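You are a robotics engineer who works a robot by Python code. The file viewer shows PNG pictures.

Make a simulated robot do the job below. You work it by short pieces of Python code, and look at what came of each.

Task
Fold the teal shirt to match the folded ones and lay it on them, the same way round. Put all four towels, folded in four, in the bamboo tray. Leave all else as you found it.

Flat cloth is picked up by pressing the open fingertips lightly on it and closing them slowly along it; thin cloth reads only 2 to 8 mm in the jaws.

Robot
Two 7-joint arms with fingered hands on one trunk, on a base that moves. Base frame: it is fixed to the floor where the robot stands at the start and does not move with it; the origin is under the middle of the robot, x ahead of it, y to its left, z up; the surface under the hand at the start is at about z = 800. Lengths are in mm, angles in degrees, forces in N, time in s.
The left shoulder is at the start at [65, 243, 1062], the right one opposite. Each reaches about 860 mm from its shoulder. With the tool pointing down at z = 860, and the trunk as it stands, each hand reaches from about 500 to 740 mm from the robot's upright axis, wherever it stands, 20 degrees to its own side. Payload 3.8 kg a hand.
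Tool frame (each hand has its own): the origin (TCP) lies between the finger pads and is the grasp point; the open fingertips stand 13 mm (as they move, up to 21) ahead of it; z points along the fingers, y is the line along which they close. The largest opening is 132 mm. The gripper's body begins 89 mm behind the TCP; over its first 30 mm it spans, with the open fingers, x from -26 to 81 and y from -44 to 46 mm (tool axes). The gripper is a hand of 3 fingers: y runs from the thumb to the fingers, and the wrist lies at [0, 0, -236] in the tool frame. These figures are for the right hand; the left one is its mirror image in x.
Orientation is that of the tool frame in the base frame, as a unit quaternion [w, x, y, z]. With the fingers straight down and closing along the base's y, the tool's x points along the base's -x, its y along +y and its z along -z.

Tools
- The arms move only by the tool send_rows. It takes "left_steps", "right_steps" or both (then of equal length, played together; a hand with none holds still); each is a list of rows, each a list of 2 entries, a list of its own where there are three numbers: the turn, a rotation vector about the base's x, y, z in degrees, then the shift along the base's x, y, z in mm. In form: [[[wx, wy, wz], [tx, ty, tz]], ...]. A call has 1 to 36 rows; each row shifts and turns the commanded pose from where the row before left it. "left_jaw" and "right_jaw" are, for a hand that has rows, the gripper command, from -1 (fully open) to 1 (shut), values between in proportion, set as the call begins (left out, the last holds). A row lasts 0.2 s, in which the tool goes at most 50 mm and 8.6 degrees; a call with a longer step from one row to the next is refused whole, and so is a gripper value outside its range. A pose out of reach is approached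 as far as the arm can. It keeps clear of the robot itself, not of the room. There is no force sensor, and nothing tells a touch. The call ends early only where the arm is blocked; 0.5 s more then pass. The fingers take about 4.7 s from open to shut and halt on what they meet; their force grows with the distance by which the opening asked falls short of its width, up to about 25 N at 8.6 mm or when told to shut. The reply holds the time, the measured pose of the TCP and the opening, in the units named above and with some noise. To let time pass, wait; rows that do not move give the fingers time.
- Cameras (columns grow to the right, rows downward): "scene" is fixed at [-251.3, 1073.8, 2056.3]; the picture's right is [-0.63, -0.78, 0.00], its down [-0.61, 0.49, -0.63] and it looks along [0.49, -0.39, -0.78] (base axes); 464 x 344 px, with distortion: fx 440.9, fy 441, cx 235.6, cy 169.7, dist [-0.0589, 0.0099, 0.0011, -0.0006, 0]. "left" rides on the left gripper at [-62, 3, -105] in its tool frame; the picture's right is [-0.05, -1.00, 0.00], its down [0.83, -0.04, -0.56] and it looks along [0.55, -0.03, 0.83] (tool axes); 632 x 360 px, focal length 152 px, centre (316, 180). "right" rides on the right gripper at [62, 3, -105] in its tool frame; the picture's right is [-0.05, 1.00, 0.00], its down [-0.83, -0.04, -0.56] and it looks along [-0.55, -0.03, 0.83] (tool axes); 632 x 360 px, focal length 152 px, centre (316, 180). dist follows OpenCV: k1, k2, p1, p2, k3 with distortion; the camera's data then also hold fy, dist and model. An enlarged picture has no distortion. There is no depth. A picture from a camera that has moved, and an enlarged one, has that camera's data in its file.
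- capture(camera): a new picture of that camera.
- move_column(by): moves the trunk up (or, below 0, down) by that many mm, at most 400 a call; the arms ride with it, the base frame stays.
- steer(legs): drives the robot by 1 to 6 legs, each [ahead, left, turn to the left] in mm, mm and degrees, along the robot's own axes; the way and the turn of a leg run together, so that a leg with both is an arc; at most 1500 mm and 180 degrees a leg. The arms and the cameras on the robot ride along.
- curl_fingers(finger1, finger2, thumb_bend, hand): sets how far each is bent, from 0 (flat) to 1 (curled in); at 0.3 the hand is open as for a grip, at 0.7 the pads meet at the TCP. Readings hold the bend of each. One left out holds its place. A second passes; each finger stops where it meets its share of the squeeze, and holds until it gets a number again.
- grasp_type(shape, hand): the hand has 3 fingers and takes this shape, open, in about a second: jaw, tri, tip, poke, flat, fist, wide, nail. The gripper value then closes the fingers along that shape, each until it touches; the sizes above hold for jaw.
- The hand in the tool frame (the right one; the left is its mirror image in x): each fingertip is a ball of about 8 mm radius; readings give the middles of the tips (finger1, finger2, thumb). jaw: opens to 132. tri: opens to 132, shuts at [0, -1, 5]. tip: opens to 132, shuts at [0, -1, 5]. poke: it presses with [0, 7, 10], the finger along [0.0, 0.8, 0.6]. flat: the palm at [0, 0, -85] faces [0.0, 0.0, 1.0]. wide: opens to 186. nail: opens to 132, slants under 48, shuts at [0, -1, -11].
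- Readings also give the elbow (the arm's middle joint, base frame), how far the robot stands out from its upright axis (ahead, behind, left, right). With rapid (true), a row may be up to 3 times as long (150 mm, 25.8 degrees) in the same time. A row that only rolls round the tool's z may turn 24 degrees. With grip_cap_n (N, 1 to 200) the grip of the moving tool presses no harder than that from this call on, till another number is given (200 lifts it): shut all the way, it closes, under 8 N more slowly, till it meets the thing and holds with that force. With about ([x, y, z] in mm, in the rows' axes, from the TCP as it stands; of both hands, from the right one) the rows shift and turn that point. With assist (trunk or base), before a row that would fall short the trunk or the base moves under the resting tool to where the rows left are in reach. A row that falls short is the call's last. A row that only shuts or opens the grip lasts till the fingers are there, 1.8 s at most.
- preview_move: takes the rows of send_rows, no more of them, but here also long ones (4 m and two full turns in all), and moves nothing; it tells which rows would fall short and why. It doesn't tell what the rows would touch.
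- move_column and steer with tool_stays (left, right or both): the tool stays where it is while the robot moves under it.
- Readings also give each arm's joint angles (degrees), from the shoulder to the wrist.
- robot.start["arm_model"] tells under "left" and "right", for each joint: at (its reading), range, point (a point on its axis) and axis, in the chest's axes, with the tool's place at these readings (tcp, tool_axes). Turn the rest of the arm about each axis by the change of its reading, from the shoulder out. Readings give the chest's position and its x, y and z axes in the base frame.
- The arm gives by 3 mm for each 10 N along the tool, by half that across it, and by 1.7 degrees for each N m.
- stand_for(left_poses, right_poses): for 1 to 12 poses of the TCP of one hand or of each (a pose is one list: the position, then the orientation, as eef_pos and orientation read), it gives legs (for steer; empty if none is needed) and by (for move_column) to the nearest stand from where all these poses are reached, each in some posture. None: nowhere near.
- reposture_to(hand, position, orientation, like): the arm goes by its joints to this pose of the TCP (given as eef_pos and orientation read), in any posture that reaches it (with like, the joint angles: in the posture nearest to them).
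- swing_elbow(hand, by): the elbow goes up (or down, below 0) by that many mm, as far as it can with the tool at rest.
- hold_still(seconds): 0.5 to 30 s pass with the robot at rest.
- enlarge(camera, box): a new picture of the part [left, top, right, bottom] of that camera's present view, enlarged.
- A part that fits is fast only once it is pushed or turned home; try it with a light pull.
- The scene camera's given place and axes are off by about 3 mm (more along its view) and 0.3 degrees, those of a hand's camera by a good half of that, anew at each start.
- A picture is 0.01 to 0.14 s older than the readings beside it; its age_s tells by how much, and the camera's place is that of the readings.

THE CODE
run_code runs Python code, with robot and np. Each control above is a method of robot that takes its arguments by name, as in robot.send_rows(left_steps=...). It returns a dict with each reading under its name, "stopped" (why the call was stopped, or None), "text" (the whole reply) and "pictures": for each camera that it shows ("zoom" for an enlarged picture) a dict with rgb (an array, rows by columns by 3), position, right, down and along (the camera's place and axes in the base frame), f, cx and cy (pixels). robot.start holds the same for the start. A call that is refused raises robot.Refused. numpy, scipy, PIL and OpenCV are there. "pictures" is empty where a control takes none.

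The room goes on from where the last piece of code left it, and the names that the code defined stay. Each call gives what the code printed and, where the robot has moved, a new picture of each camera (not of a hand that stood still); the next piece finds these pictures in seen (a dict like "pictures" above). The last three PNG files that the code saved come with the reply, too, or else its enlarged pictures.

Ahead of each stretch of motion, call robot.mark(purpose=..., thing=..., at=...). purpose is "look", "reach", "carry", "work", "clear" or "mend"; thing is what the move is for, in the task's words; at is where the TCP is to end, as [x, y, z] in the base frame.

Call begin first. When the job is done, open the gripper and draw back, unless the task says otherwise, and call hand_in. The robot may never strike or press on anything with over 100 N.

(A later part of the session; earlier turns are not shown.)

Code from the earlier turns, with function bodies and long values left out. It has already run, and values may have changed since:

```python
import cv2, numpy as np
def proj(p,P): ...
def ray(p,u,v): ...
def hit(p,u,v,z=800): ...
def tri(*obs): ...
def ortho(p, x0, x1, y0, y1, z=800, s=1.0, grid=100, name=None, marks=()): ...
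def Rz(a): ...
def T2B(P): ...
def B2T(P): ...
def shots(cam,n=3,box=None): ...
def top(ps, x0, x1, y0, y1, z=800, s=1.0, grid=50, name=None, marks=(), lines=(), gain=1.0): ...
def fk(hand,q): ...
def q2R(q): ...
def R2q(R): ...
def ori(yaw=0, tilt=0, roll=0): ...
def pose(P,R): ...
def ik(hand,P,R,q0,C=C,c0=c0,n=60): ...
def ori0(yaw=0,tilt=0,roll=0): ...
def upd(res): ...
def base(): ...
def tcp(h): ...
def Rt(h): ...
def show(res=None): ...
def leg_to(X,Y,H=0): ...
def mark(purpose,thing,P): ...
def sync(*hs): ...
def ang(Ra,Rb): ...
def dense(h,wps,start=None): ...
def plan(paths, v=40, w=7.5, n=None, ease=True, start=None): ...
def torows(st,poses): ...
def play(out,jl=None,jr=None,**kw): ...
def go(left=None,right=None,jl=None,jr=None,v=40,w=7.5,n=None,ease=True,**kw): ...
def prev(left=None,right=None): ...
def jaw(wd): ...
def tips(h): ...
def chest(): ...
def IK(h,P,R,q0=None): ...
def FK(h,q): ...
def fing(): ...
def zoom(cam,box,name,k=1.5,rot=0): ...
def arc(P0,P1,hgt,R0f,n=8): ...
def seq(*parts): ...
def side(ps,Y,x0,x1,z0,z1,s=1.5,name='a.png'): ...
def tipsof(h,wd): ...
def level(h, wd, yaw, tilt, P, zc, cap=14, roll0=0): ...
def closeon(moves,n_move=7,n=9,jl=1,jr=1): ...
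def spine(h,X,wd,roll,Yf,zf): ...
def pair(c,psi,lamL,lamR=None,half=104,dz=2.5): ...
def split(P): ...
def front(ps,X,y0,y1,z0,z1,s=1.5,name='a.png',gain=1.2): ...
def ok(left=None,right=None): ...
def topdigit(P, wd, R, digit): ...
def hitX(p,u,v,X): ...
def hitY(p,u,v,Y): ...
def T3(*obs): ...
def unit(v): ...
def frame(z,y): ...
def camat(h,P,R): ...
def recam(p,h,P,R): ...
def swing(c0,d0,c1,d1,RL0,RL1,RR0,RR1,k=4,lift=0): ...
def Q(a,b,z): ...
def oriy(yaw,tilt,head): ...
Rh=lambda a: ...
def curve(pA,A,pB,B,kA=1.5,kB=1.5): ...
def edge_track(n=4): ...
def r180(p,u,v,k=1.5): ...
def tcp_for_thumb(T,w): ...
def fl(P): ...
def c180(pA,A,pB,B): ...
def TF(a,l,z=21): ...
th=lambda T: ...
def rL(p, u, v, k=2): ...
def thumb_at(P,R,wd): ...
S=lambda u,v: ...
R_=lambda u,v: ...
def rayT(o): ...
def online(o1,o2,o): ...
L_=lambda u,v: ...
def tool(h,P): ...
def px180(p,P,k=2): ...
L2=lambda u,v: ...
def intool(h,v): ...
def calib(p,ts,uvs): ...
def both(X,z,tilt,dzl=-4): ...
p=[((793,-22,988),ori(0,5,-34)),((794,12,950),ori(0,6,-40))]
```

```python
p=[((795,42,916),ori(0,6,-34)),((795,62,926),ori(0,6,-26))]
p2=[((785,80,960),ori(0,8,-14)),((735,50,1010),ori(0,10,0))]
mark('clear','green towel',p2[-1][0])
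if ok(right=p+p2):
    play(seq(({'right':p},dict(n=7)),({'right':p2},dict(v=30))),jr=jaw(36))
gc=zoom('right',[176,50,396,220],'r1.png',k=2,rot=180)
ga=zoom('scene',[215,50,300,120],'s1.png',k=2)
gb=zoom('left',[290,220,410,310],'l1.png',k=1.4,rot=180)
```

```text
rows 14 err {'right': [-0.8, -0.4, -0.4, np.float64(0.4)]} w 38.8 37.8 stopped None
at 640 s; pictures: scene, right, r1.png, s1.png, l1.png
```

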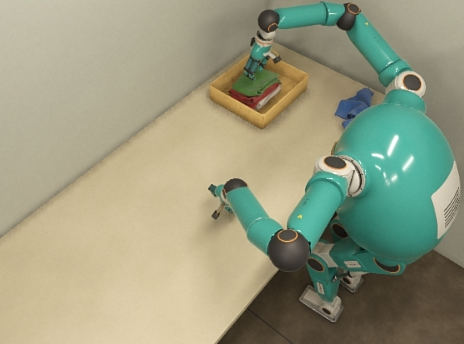

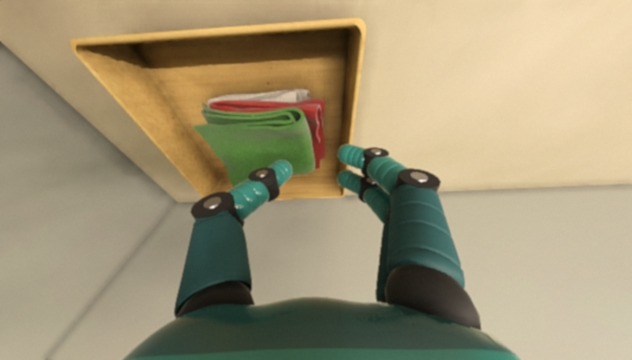

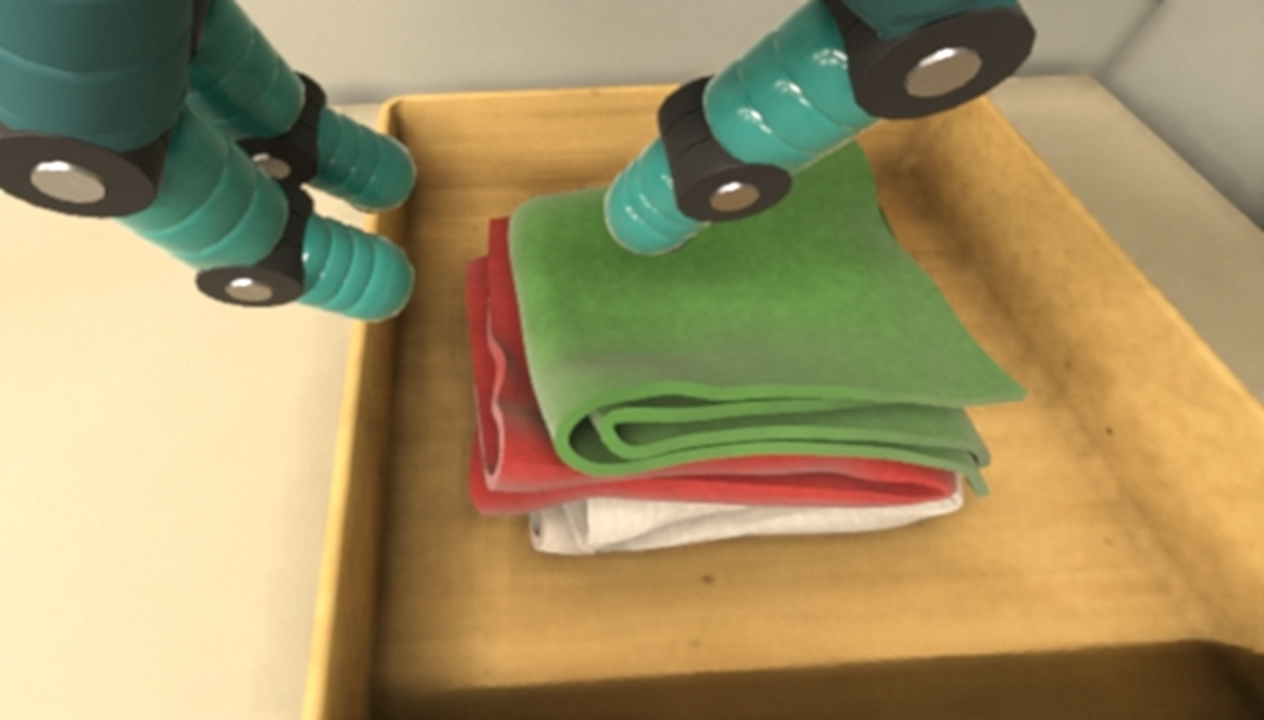

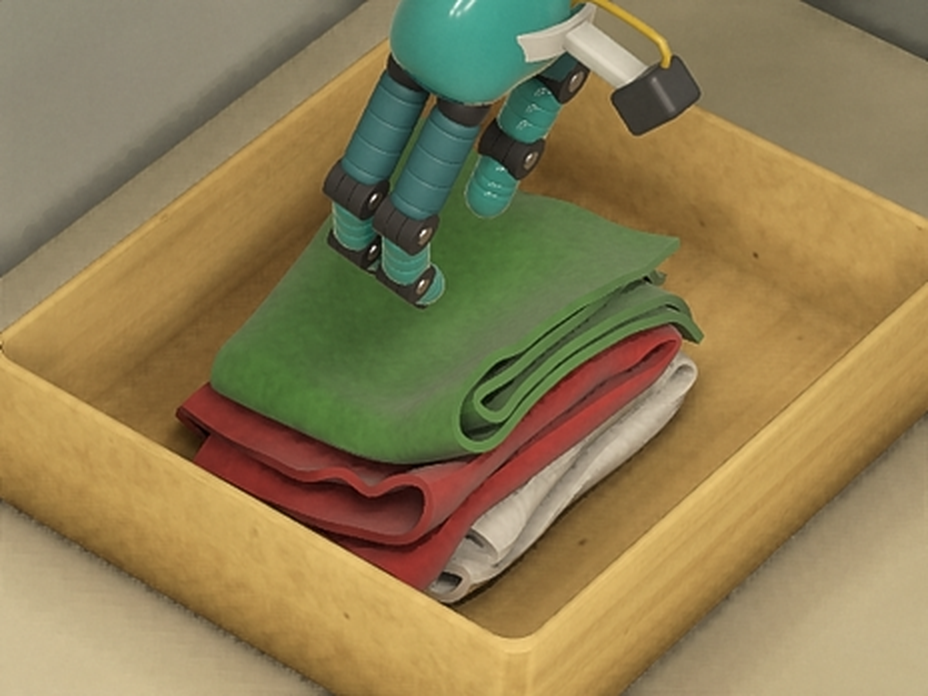

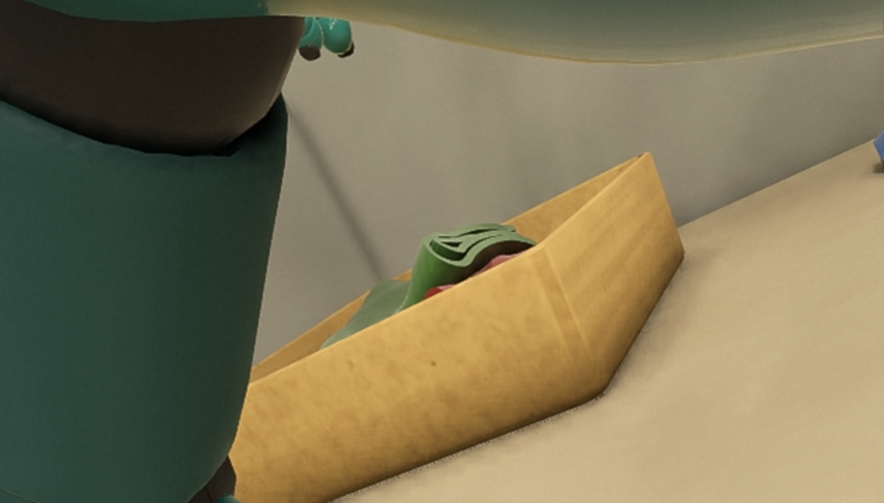

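```python
Lk=lambda u,v:r180(gb,u,v,1.4)
print('spine near',T3(S(462,420),R_(563,432),Lk(424,243)))
print('spine far',T3(S(213,372),R_(512,222)))
print('top corner',T3(S(680,240),R_(1025,395)))
print('low corner',T3(S(701,340),R_(985,492)))
print('top edge mid',T3(S(520,345),R_(690,385),Lk(460,231)))
print('far tube end',T3(Lk(385,283),R_(860,150)))
bs=zoom('scene',[320,75,400,135],'s1.png',k=2)
bl=zoom('left',[250,255,310,310],'l1.png',k=1.4,rot=180)
br=zoom('right',[0,0,632,360],'r1.png',k=1.5,rot=180)
```

```text
spine near (array([735.8,  30.6, 900.8]), array([6. , 3.3, 3.4]))
spine far (array([853.4,  41.3, 867.6]), array([7.5, 7.5]))
top corner (array([ 729.3, -101.6,  918. ]), array([0.1, 0.1]))
low corner (array([ 718.7, -110.4,  865.9]), array([1., 1.]))
top edge mid (array([742.3, -17.6, 899.2]), array([ 9.6,  7.7, 13.1]))
far tube end (array([ 858.5, -126.7,  882.7]), array([5.6, 5.6]))
at 640 s; pictures: s1.png, l1.png, r1.png
```

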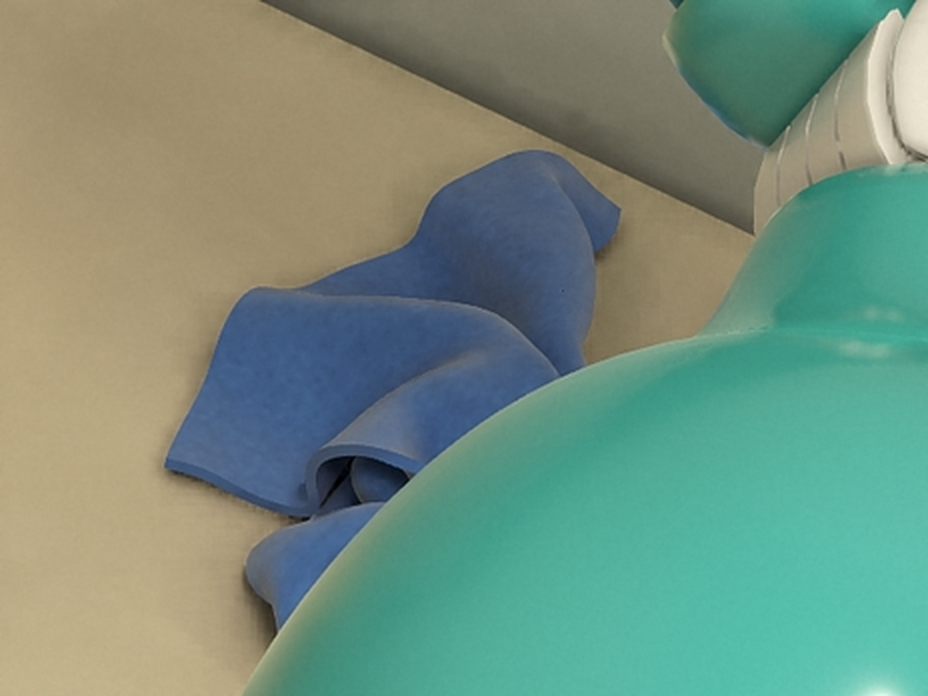

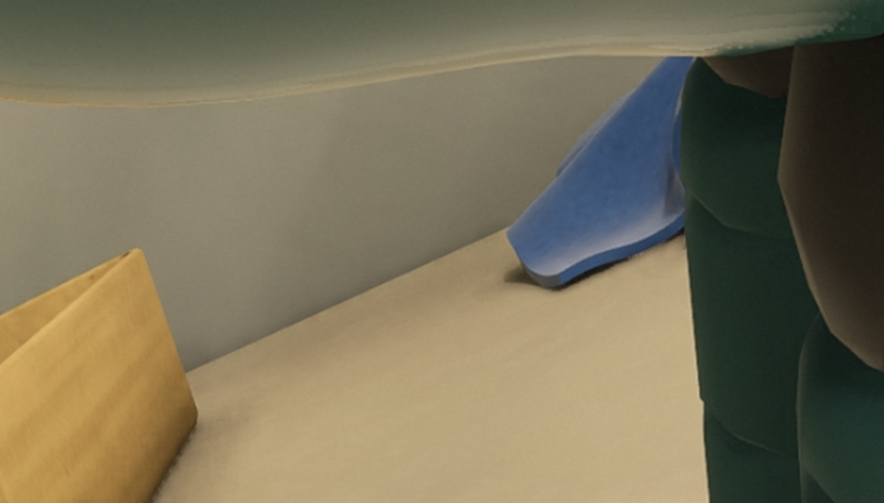

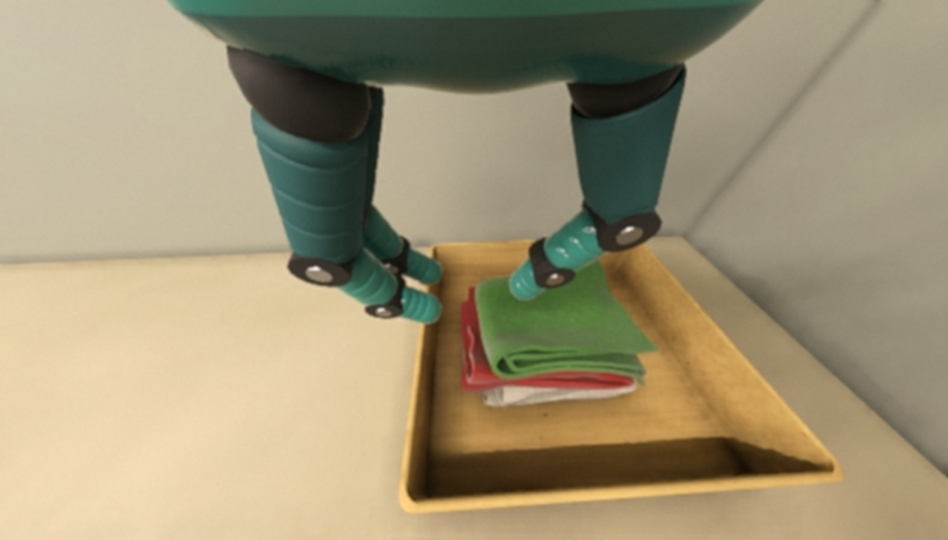

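```python
mark('reach','blue towel',(468,-172,815))
upd(robot.steer(legs=[leg_to(145,280,0)]));sync()
show()
p=[((610,0,990),ori(-20,4,0)),((478,-160,900),ori(-45,0,0))]
print(ok(right=p+[((468,-172,815),ori(-45,0,0))]))
```

```text
t 641.9 base [145.1 281.    0.5] stopped None chest [ 186.  276. 1074.] pitch 26.8
left [524.6 641.9 847.8] z [ 0.44 -0.25 -0.86] y [-0.9  -0.13 -0.42] w 38.8 q [109.0, 130.1, -103.4, 140.0, 88.2, -36.7, -143.5] elb [ 172.  818. 1169.]
right [ 725.6  211.9 1009.8] z [ 0.17  0.01 -0.98] y [-0.    1.    0.01] w 37.8 q [132.5, 49.9, -80.7, 82.6, 100.9, -91.2, -27.9] elb [ 525.  -38. 1201.]
True
at 642 s; pictures: scene, right, left
```

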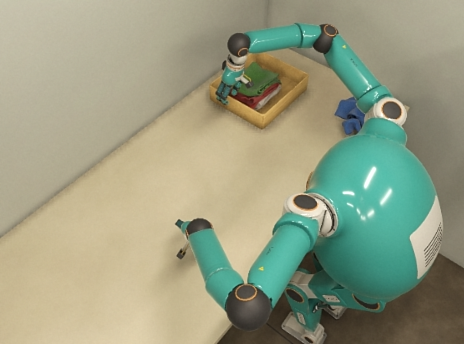

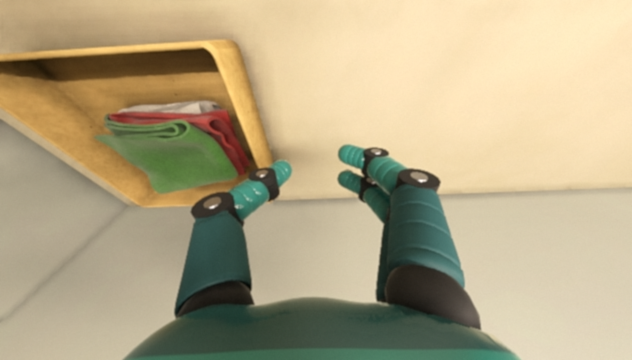

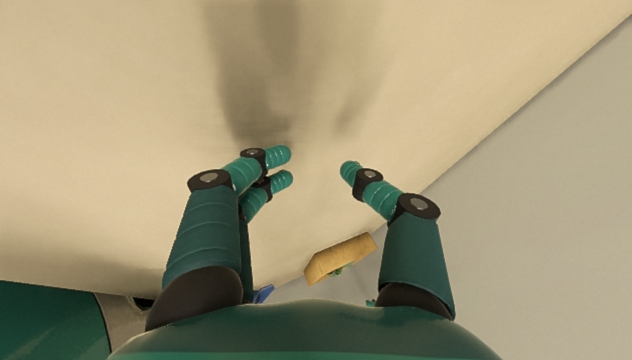

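```python
go(right=p,jr=jaw(34),v=42)
show()
bc=zoom('right',[116,0,516,260],'r1.png',k=2,rot=180)
bs=zoom('scene',[310,70,400,145],'s1.png',k=2)
bl=zoom('left',[230,265,300,315],'l1.png',k=1.4,rot=180)
```

```text
rows 14 err {'right': [-0.4, 1.6, -0.3, np.float64(0.2)]} w 38.8 34.1 stopped None
t 645.0 base [145.1 281.5   0.5] stopped None chest [ 186.  278. 1074.] pitch 26.7
left [524.5 643.3 847.7] z [ 0.44 -0.25 -0.86] y [-0.9  -0.13 -0.42] w 38.8 q [109.0, 130.1, -103.5, 140.0, 88.1, -36.6, -143.4] elb [ 172.  818. 1169.]
right [ 477.6 -158.4  899.7] z [ 0.  0. -1.] y [0.71 0.71 0.  ] w 34.1 q [116.5, 126.6, -91.2, 129.1, 103.3, -82.6, -18.0] elb [ 200. -266. 1166.]
at 645 s; pictures: scene, right, r1.png, s1.png, l1.png
```

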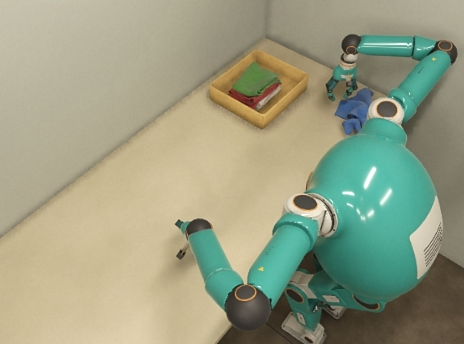

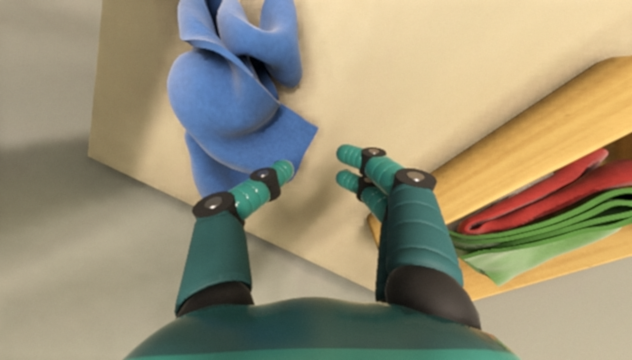

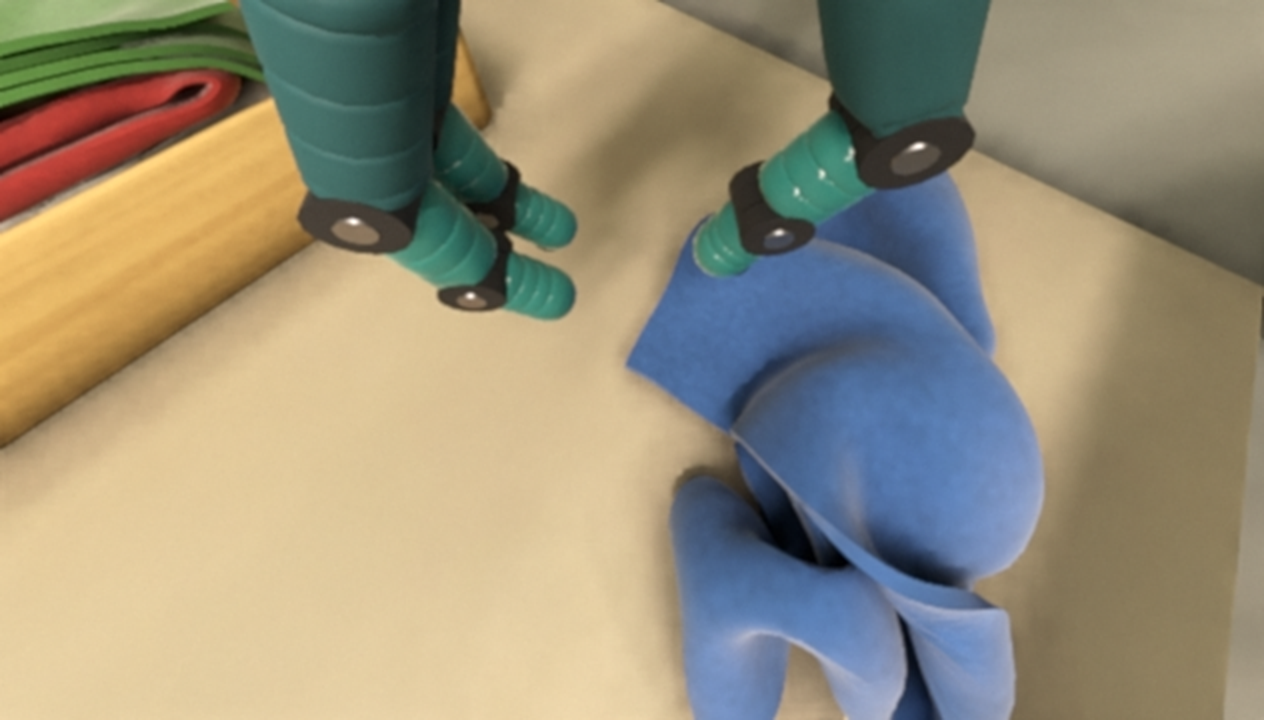

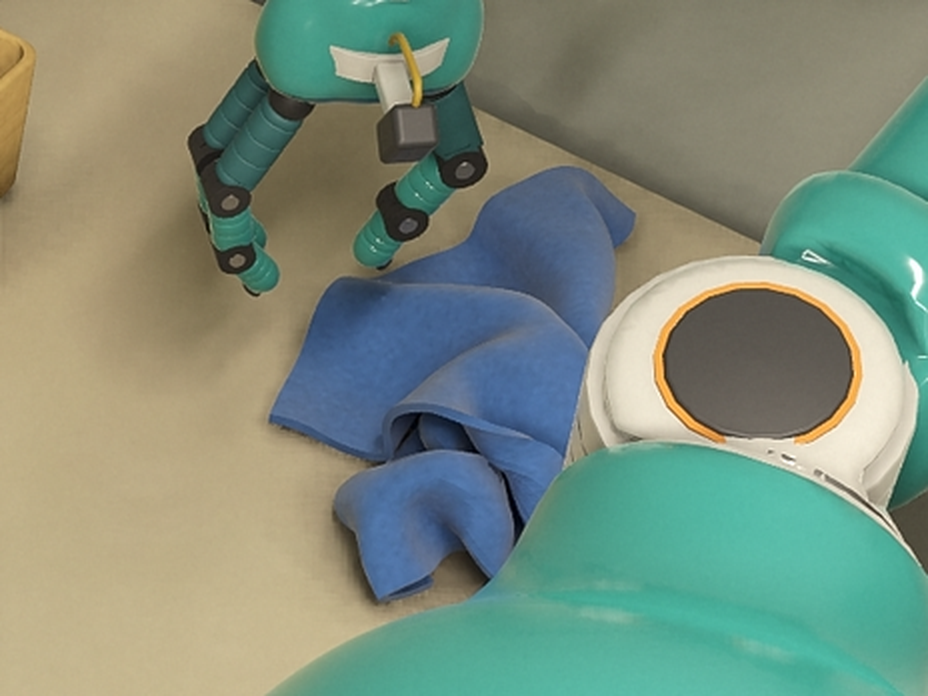

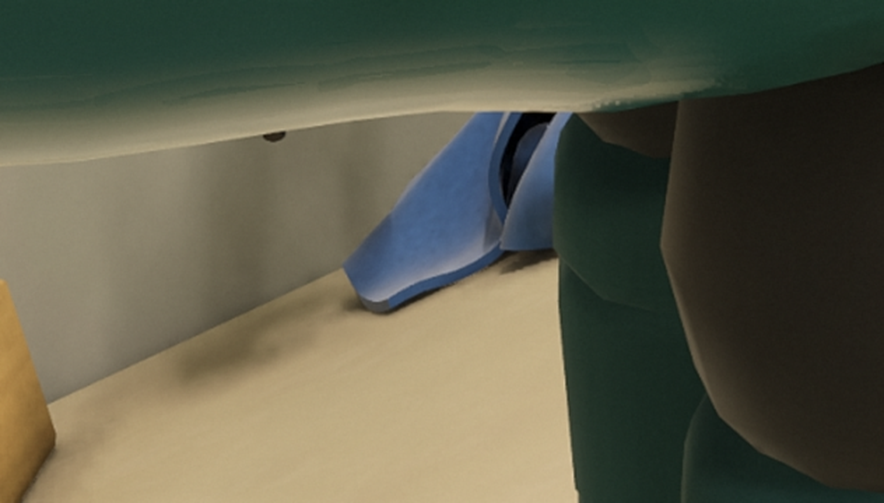

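```python
S=lambda u,v:(bs,u/2,v/2); R_=lambda u,v:r180(bc,u,v,2); Lk=lambda u,v:r180(bl,u,v,1.4)
print('B1',T3(S(270,417),R_(627,364)),T3(R_(627,364),Lk(372,300)),B2T(hit(*R_(627,364),805)).round(1))
print('-X edge',T3(S(385,455),R_(733,432)),B2T(hit(*R_(720,425),805)).round(1))
print('fold far',T3(S(335,280),R_(703,220)),T3(R_(703,220),Lk(344,265)))
print('loop top',T3(S(400,407),R_(745,440)))
print('hump',T3(S(335,497),R_(695,477)))
```

```text
B1 (array([ 475.1, -148.7,  810.3]), array([3.6, 3.6])) (array([ 472.6, -151.5,  800. ]), array([0.8, 0.8])) [ 472.5 -150.6  805. ]
-X edge (array([ 423.1, -155.7,  816. ]), array([2.7, 2.7])) [ 425.6 -158.2  805. ]
fold far (array([ 489.6, -220.9,  832.2]), array([3.6, 3.6])) (array([ 486.4, -234.4,  810.1]), array([5.9, 5.9]))
loop top (array([ 420.8, -148.4,  851.7]), array([1.7, 1.7]))
hump (array([ 427.8, -132.9,  804.2]), array([6.4, 6.4]))
at 645 s; pictures: none, as the robot has not moved
```

```python
dg=np.array([-0.58,-0.814,0]);t=np.radians(5)
Rb=frame(dg*np.sin(t)+np.array([0,0,-np.cos(t)]),-dg*np.cos(t)+np.array([0,0,-np.sin(t)]))
Gb=np.array([472.5,-150.6,0])+dg*16
go(right=[(Gb+[1,0,835],Rb),(Gb+[0,-1,816],Rb)],jr=jaw(30),v=20)
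fing();print(tips('right').round(1))
bc=zoom('right',[216,80,416,220],'r1.png',k=2,rot=180)
bs=zoom('scene',[320,90,370,130],'s1.png',k=2)
```

```text
rows 7 err {'right': [0.9, 2.1, 3.0, np.float64(0.4)]} w 38.8 29.1 stopped None
left [[-12.2, 27.3, 4.9], [12.0, 27.4, 6.5], [0.6, -27.4, 4.2]] [0.58, 0.58, 0.58] tipz [828.6 833.8 855.8]
right [[12.2, 22.0, 5.3], [-11.4, 21.6, 5.0], [0.0, -23.8, 4.3]] [0.62, 0.62, 0.61] tipz [811.8 812.3 816.7]
[[ 466.8 -138.   811.8]
 [ 485.7 -152.   812.3]
 [ 450.2 -182.1  816.7]]
at 647 s; pictures: scene, right, r1.png, s1.png
```

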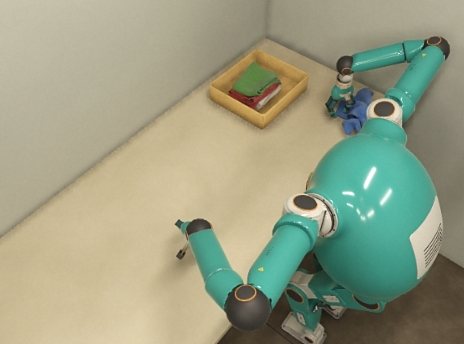

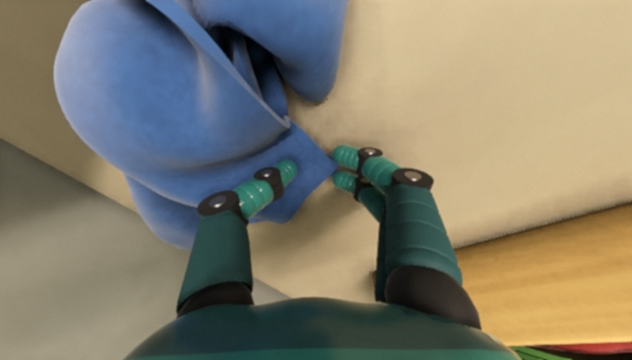

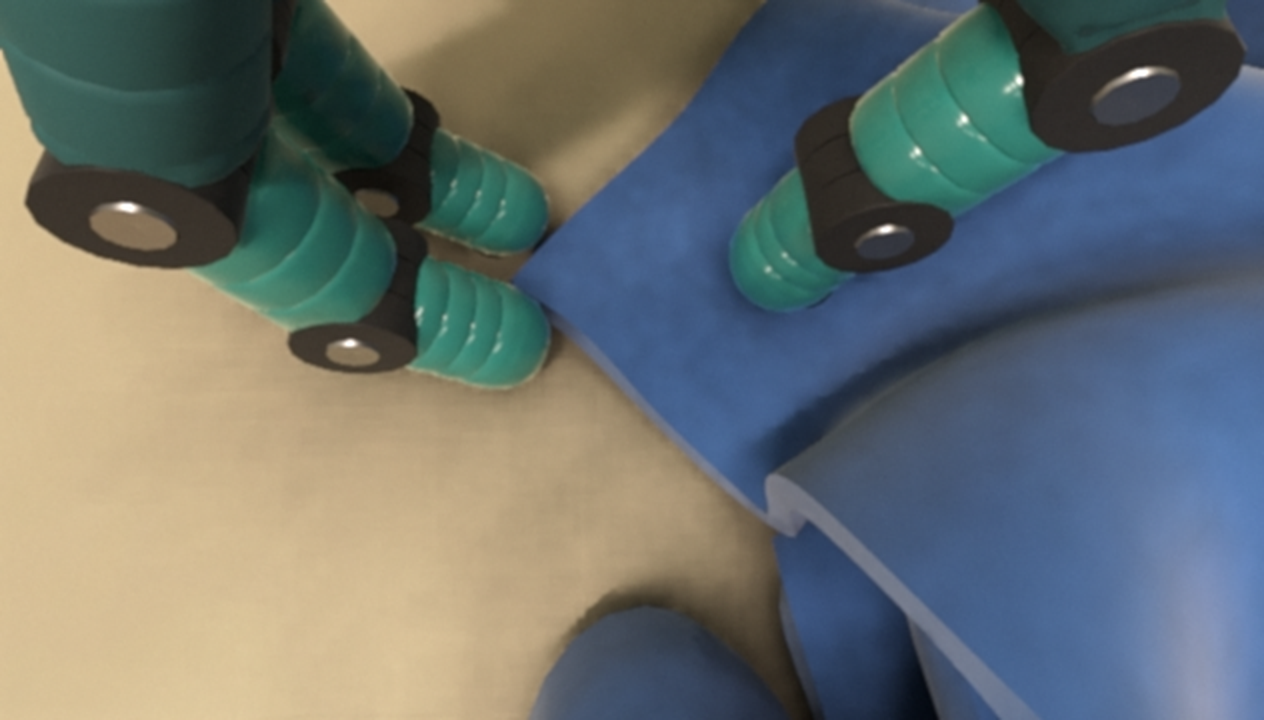

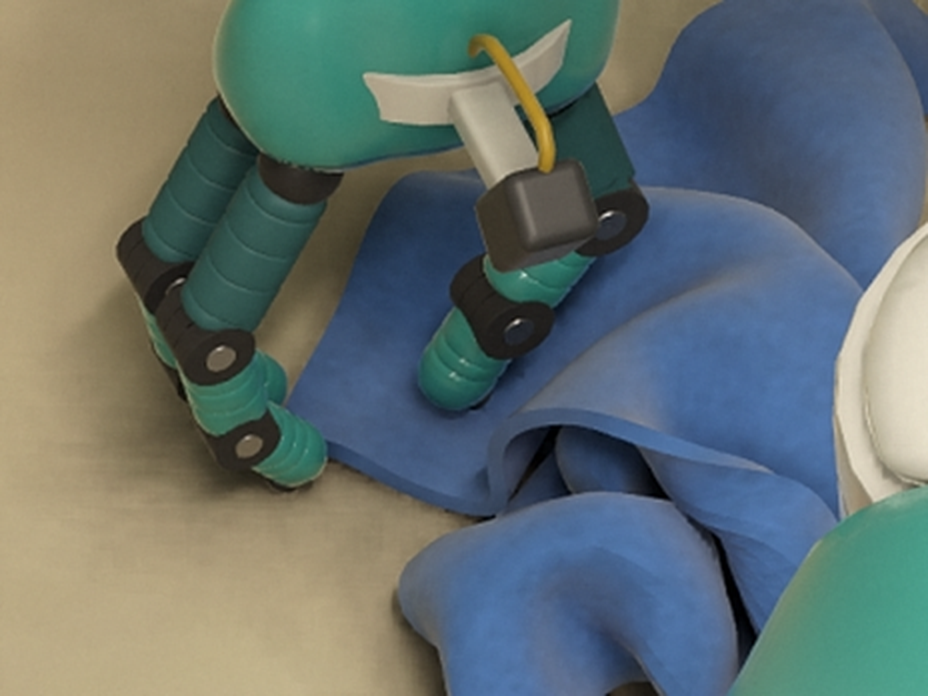

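```python
closeon({'right':(Gb+dg*6+[0,-1,816.5],Rb)},n_move=6,n=8)
fing()
bc=zoom('right',[216,80,416,220],'r1.png',k=2,rot=180)
bs=zoom('scene',[320,90,370,130],'s1.png',k=2)
```

```text
rows 8 err {'right': [0.4, 1.4, 2.0, np.float64(0.4)]} w 38.8 0.0 stopped None
left [[-12.2, 27.3, 4.9], [12.0, 27.4, 6.5], [0.6, -27.4, 4.2]] [0.58, 0.58, 0.58] tipz [828.5 833.8 855.7]
right [[12.1, 1.6, 4.6], [-11.8, 0.7, 4.0], [0.5, -7.6, 3.2]] [0.72, 0.73, 0.69] tipz [813.7 814.5 816. ]
at 649 s; pictures: scene, right, r1.png, s1.png
```

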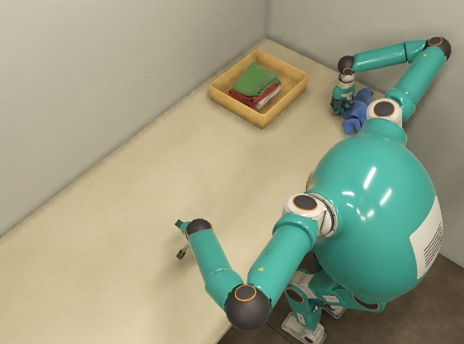

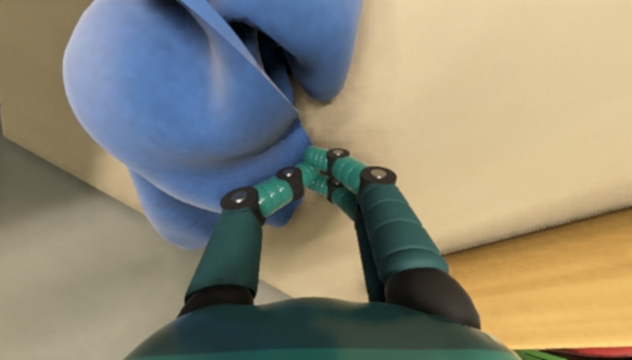

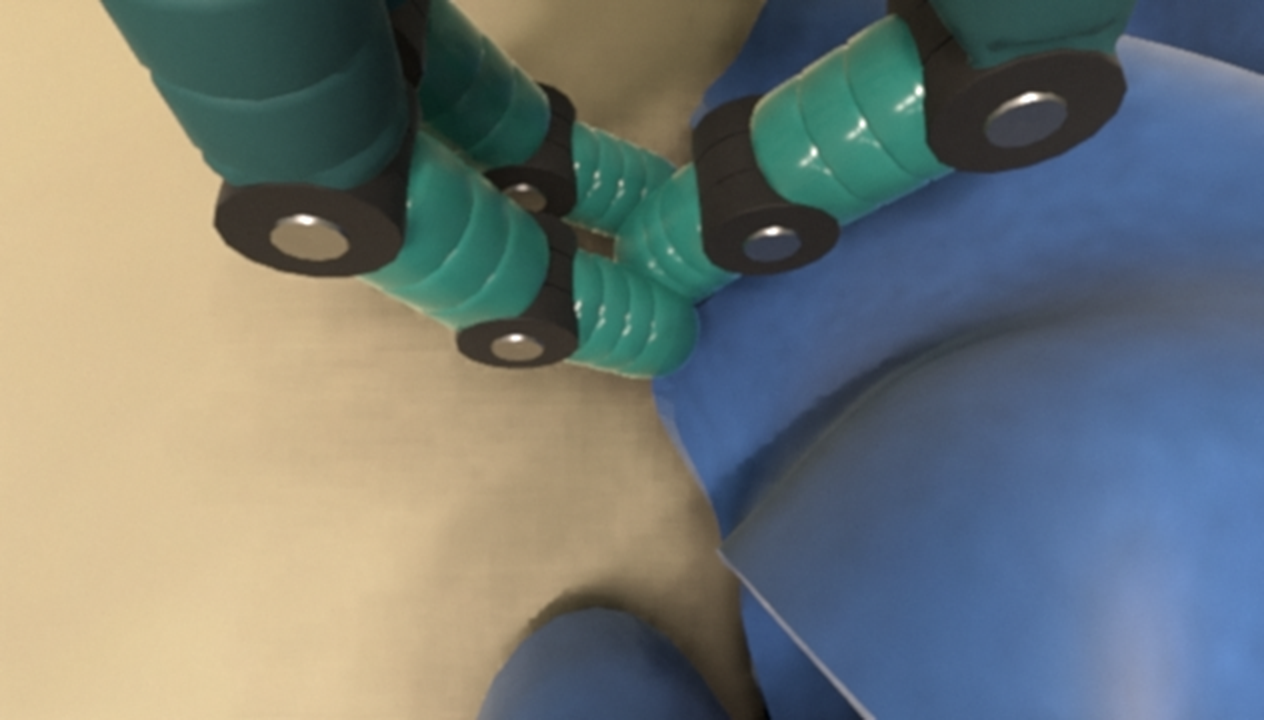

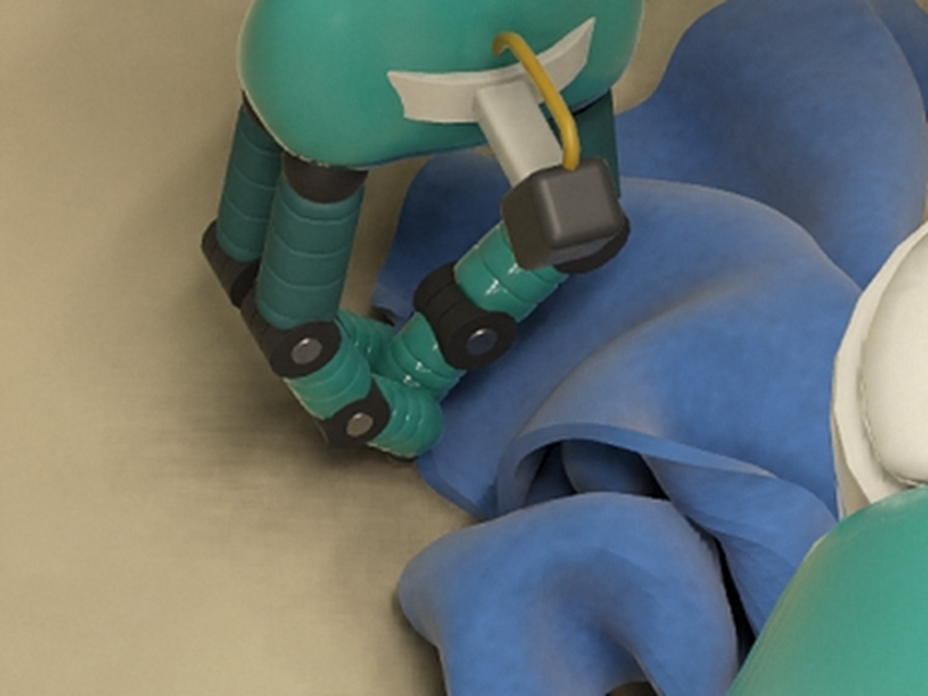

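```python
go(right=[(Gb+dg*4+[0,-1,845],Rb)],v=12)
fing()
bc=zoom('right',[216,80,416,220],'r1.png',k=2,rot=180)
bs=zoom('scene',[320,90,370,130],'s1.png',k=2)
```

```text
rows 5 err {'right': [0.1, 0.7, 0.4, np.float64(0.4)]} w 38.8 0.0 stopped None
left [[-12.2, 27.3, 4.9], [12.0, 27.4, 6.5], [0.6, -27.4, 4.2]] [0.58, 0.58, 0.58] tipz [828.7 834.  855.8]
right [[11.2, -3.8, 3.3], [-11.7, -2.5, 2.3], [0.5, -3.0, 1.0]] [0.75, 0.75, 0.73] tipz [842.4 843.4 844.7]
at 651 s; pictures: scene, right, r1.png, s1.png
```

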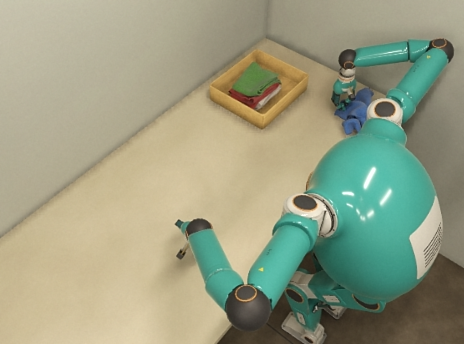

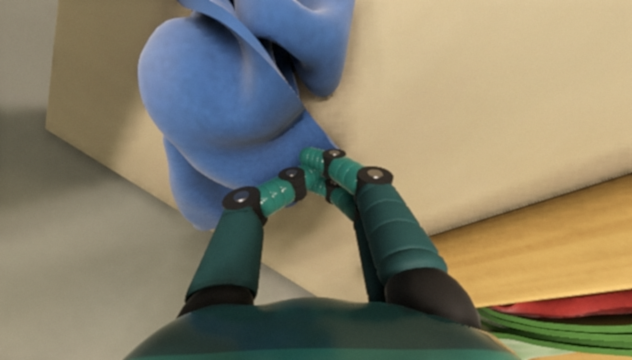

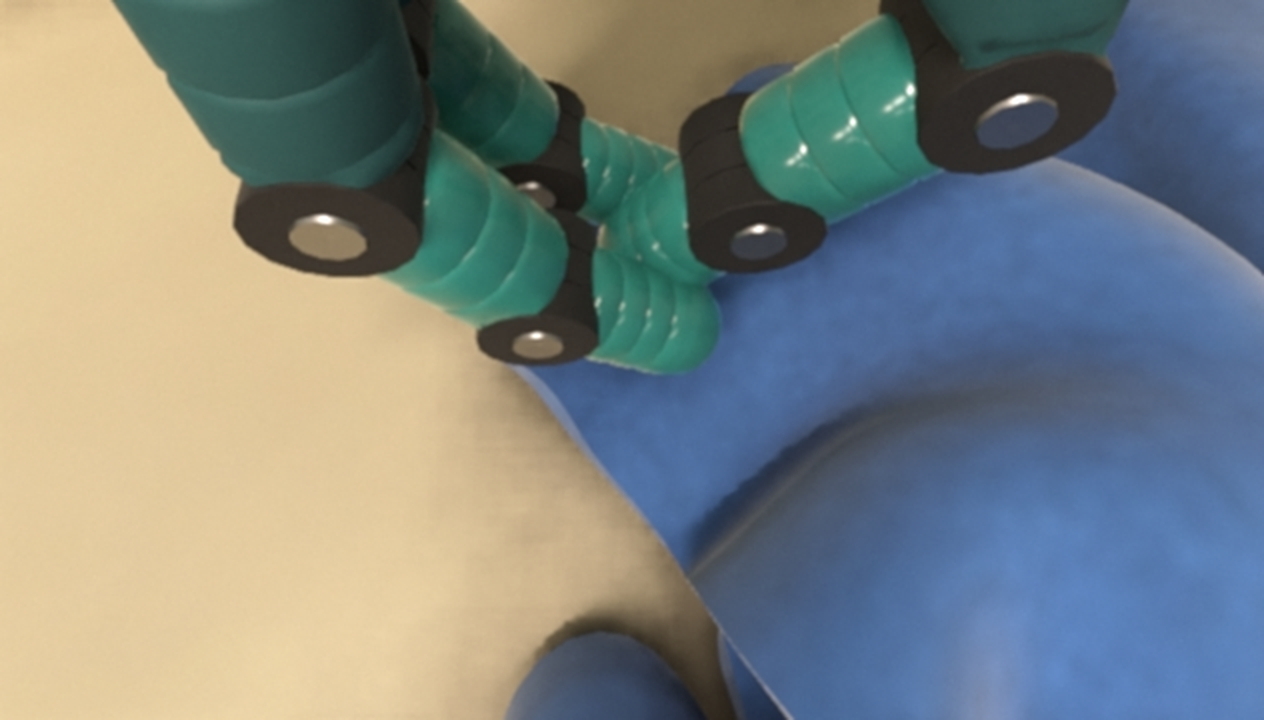

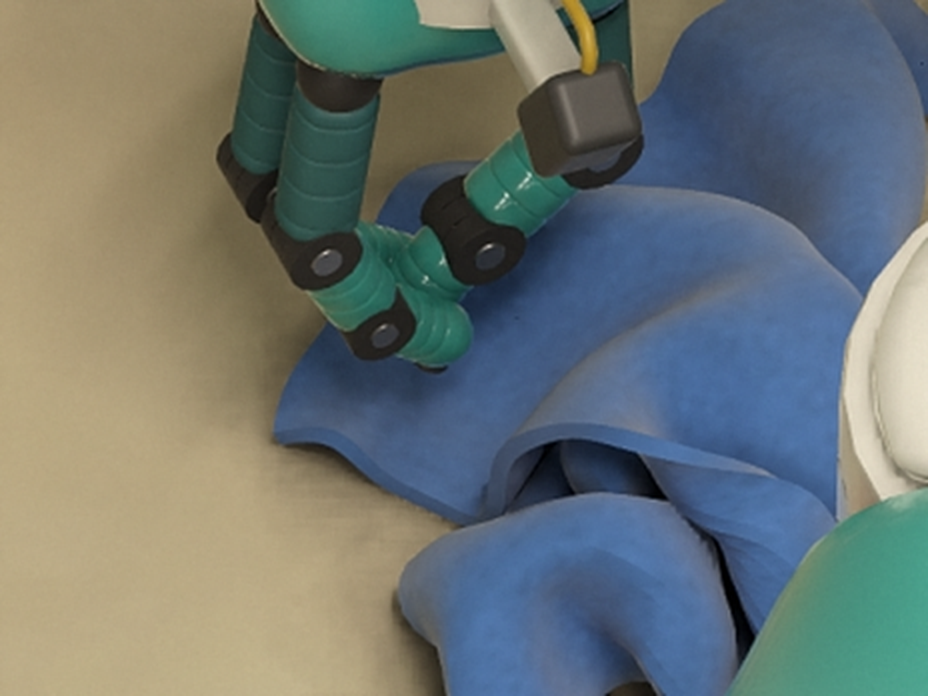

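```python
mark('mend','blue towel',(461,-180,817))
Rb=ori(10,0,0)
go(right=[((461,-178,842),Rb)],jr=jaw(26),v=20,w=8)
fing()
bc=zoom('right',[216,80,416,220],'r1.png',k=2,rot=180)
bs=zoom('scene',[320,90,370,130],'s1.png',k=2)
```

```text
rows 8 err {'right': [-0.4, 0.5, 0.1, np.float64(0.2)]} w 38.8 25.7 stopped None
left [[-12.2, 27.3, 4.9], [12.0, 27.4, 6.5], [0.6, -27.4, 4.2]] [0.58, 0.58, 0.58] tipz [828.5 833.8 855.7]
right [[12.2, 21.0, 5.0], [-12.5, 20.5, 4.5], [-0.3, -21.5, 3.5]] [0.62, 0.62, 0.63] tipz [837.1 837.6 838.6]
at 653 s; pictures: scene, right, r1.png, s1.png
```

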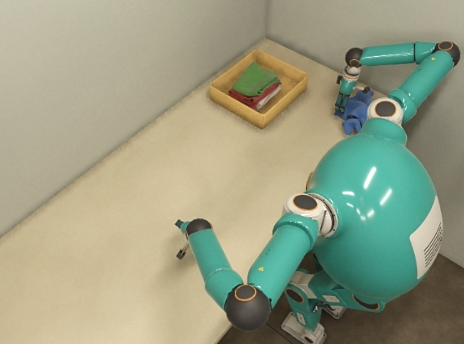

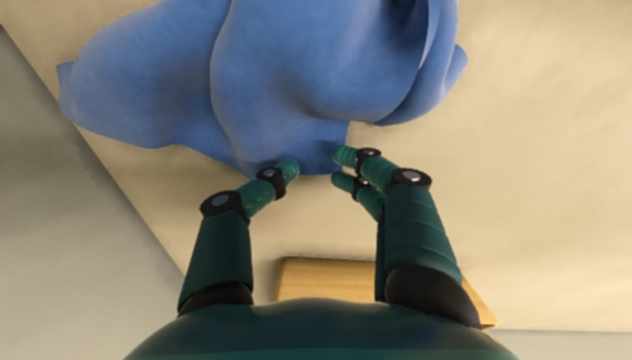

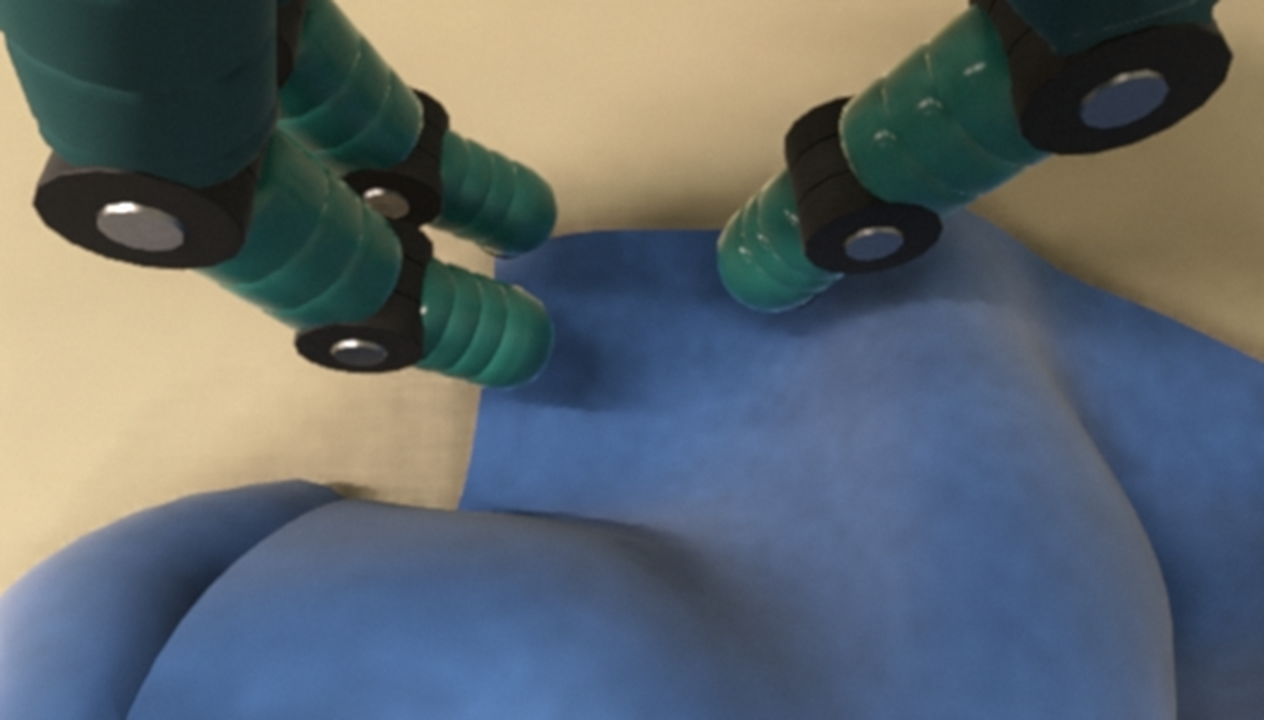

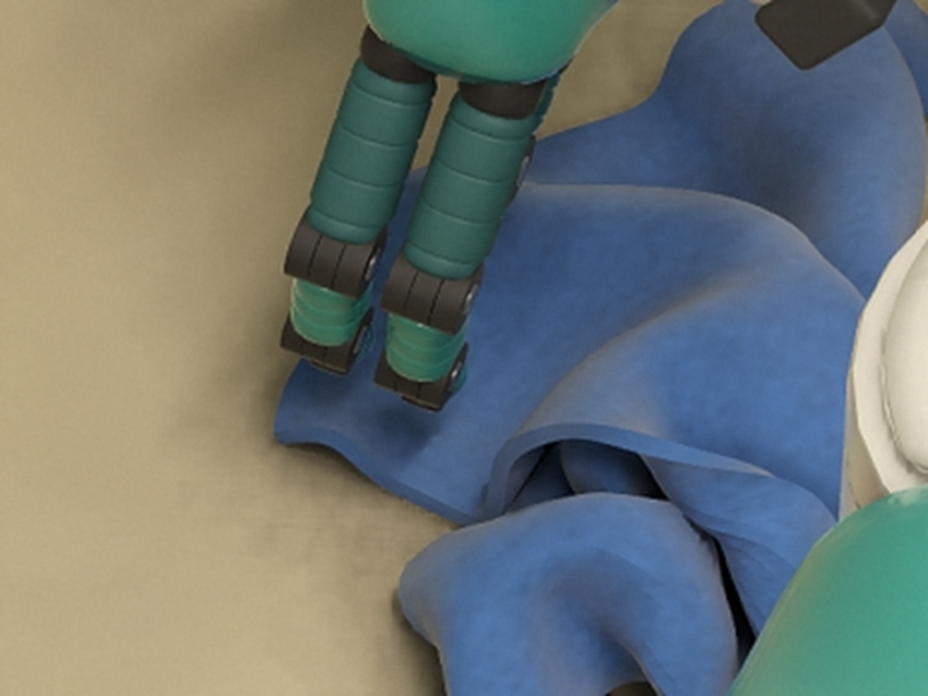

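```python
for uv in [(495,258),(465,500),(600,231),(715,230),(970,212)]: print(uv,[B2T(hit(*R_(*uv),z)).round(1).tolist() for z in (806,814)])
print(T3(S(275,435),R_(497,250)))
```

```text
(495, 258) [[475.6, -147.4, 806.0], [471.3, -149.5, 814.0]]
(465, 500) [[427.8, -152.9, 806.0], [426.2, -154.7, 814.0]]
(600, 231) [[484.9, -168.0, 806.0], [480.0, -169.0, 814.0]]
(715, 230) [[488.2, -192.1, 806.0], [483.1, -191.7, 814.0]]
(970, 212) [[499.7, -246.3, 806.0], [494.0, -242.8, 814.0]]
(array([ 477.8, -148. ,  808.3]), array([1.4, 1.4]))
at 653 s; pictures: none, as the robot has not moved
```

```python
Rb=ori(8,0,2)
go(right=[((461.5,-180,817.5),Rb)],v=12)
fing();print(tips('right').round(1))
bc=zoom('right',[216,80,416,220],'r1.png',k=2,rot=180)
```

```text
rows 5 err {'right': [0.2, 1.2, 2.6, np.float64(0.4)]} w 38.8 26.7 stopped None
left [[-12.2, 27.3, 4.9], [12.0, 27.4, 6.5], [0.6, -27.4, 4.2]] [0.58, 0.58, 0.58] tipz [828.5 833.8 855.7]
right [[12.2, 21.0, 5.0], [-12.5, 20.5, 4.5], [-0.1, -20.6, 3.3]] [0.62, 0.62, 0.62] tipz [815.7 816.2 816.2]
[[ 446.6 -159.6  815.7]
 [ 471.2 -156.6  816.2]
 [ 464.7 -199.1  816.2]]
at 654 s; pictures: scene, right, r1.png
```

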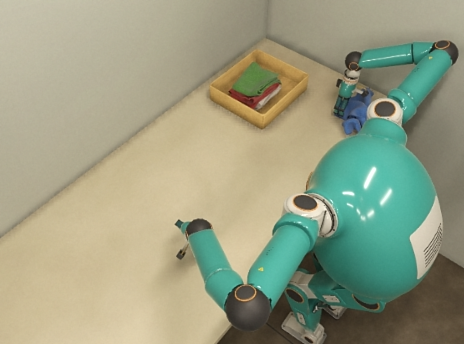

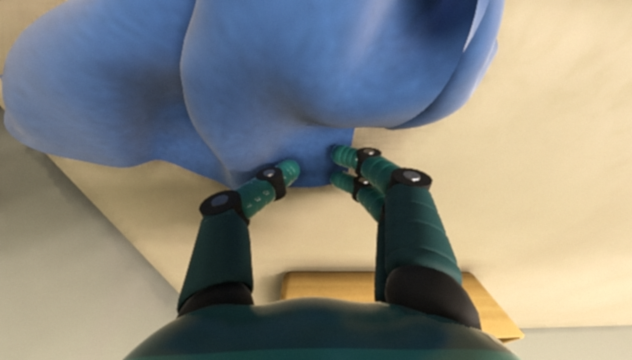

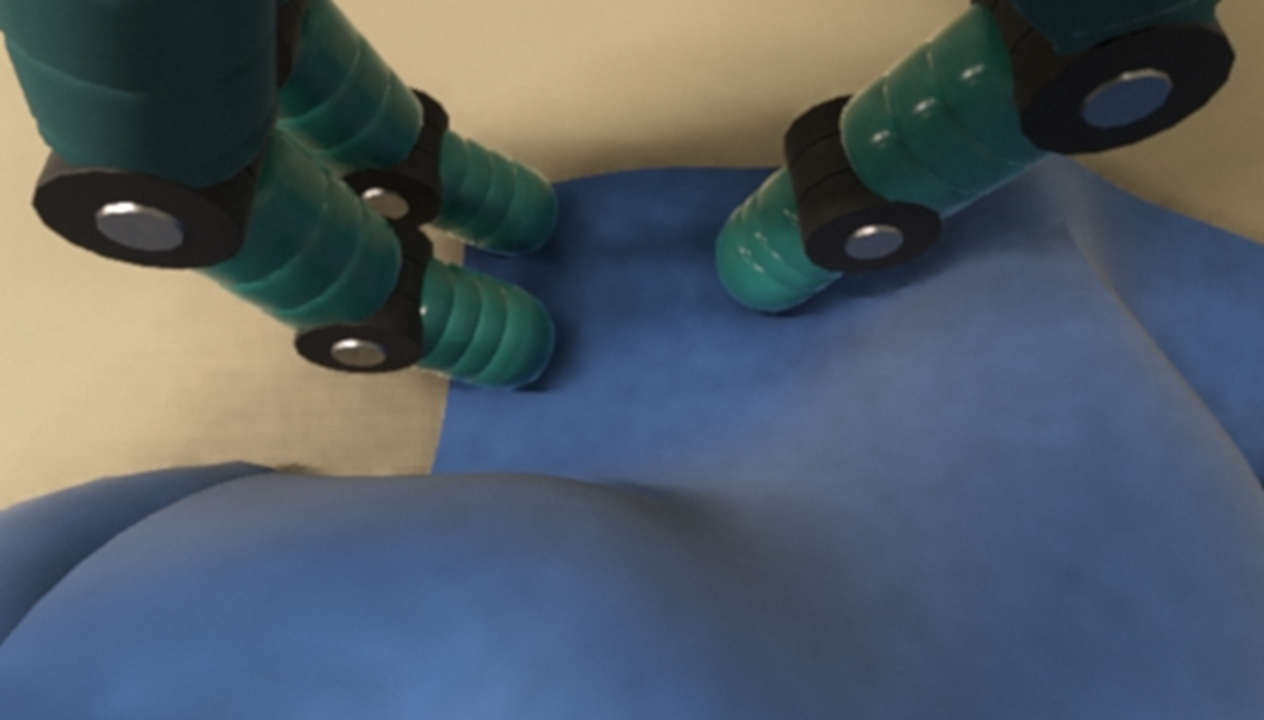

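```python
closeon({'right':((461.5,-180,817.3),Rb)},n_move=1,n=8)
fing()
bc=zoom('right',[216,80,416,220],'r0.png',k=2,rot=180)
go(right=[((463,-176,865),Rb)],v=14)
fing()
bc=zoom('right',[186,40,446,220],'r1.png',k=2,rot=180)
bs=zoom('scene',[315,75,385,135],'s1.png',k=2)
```

```text
rows 8 err {'right': [0.8, 1.5, 3.0, np.float64(0.1)]} w 38.8 0.0 stopped None
left [[-12.2, 27.3, 4.9], [12.0, 27.4, 6.5], [0.6, -27.4, 4.2]] [0.58, 0.58, 0.58] tipz [828.4 833.7 855.6]
right [[11.7, 6.2, 4.6], [-11.1, 7.7, 5.2], [-0.3, -9.4, 3.1]] [0.71, 0.7, 0.69] tipz [815.8 815.4 816.9]
rows 6 err {'right': [0.3, 0.8, 0.8, np.float64(0.3)]} w 38.8 0.0 stopped None
left [[-12.2, 27.3, 4.9], [12.0, 27.4, 6.5], [0.6, -27.4, 4.2]] [0.58, 0.58, 0.58] tipz [828.7 834.  855.9]
right [[11.7, 6.2, 4.6], [-12.4, 7.3, 6.0], [-0.3, -9.4, 3.1]] [0.71, 0.7, 0.69] tipz [861.3 860.1 862.4]
at 658 s; pictures: scene, right, r0.png, r1.png, s1.png
```

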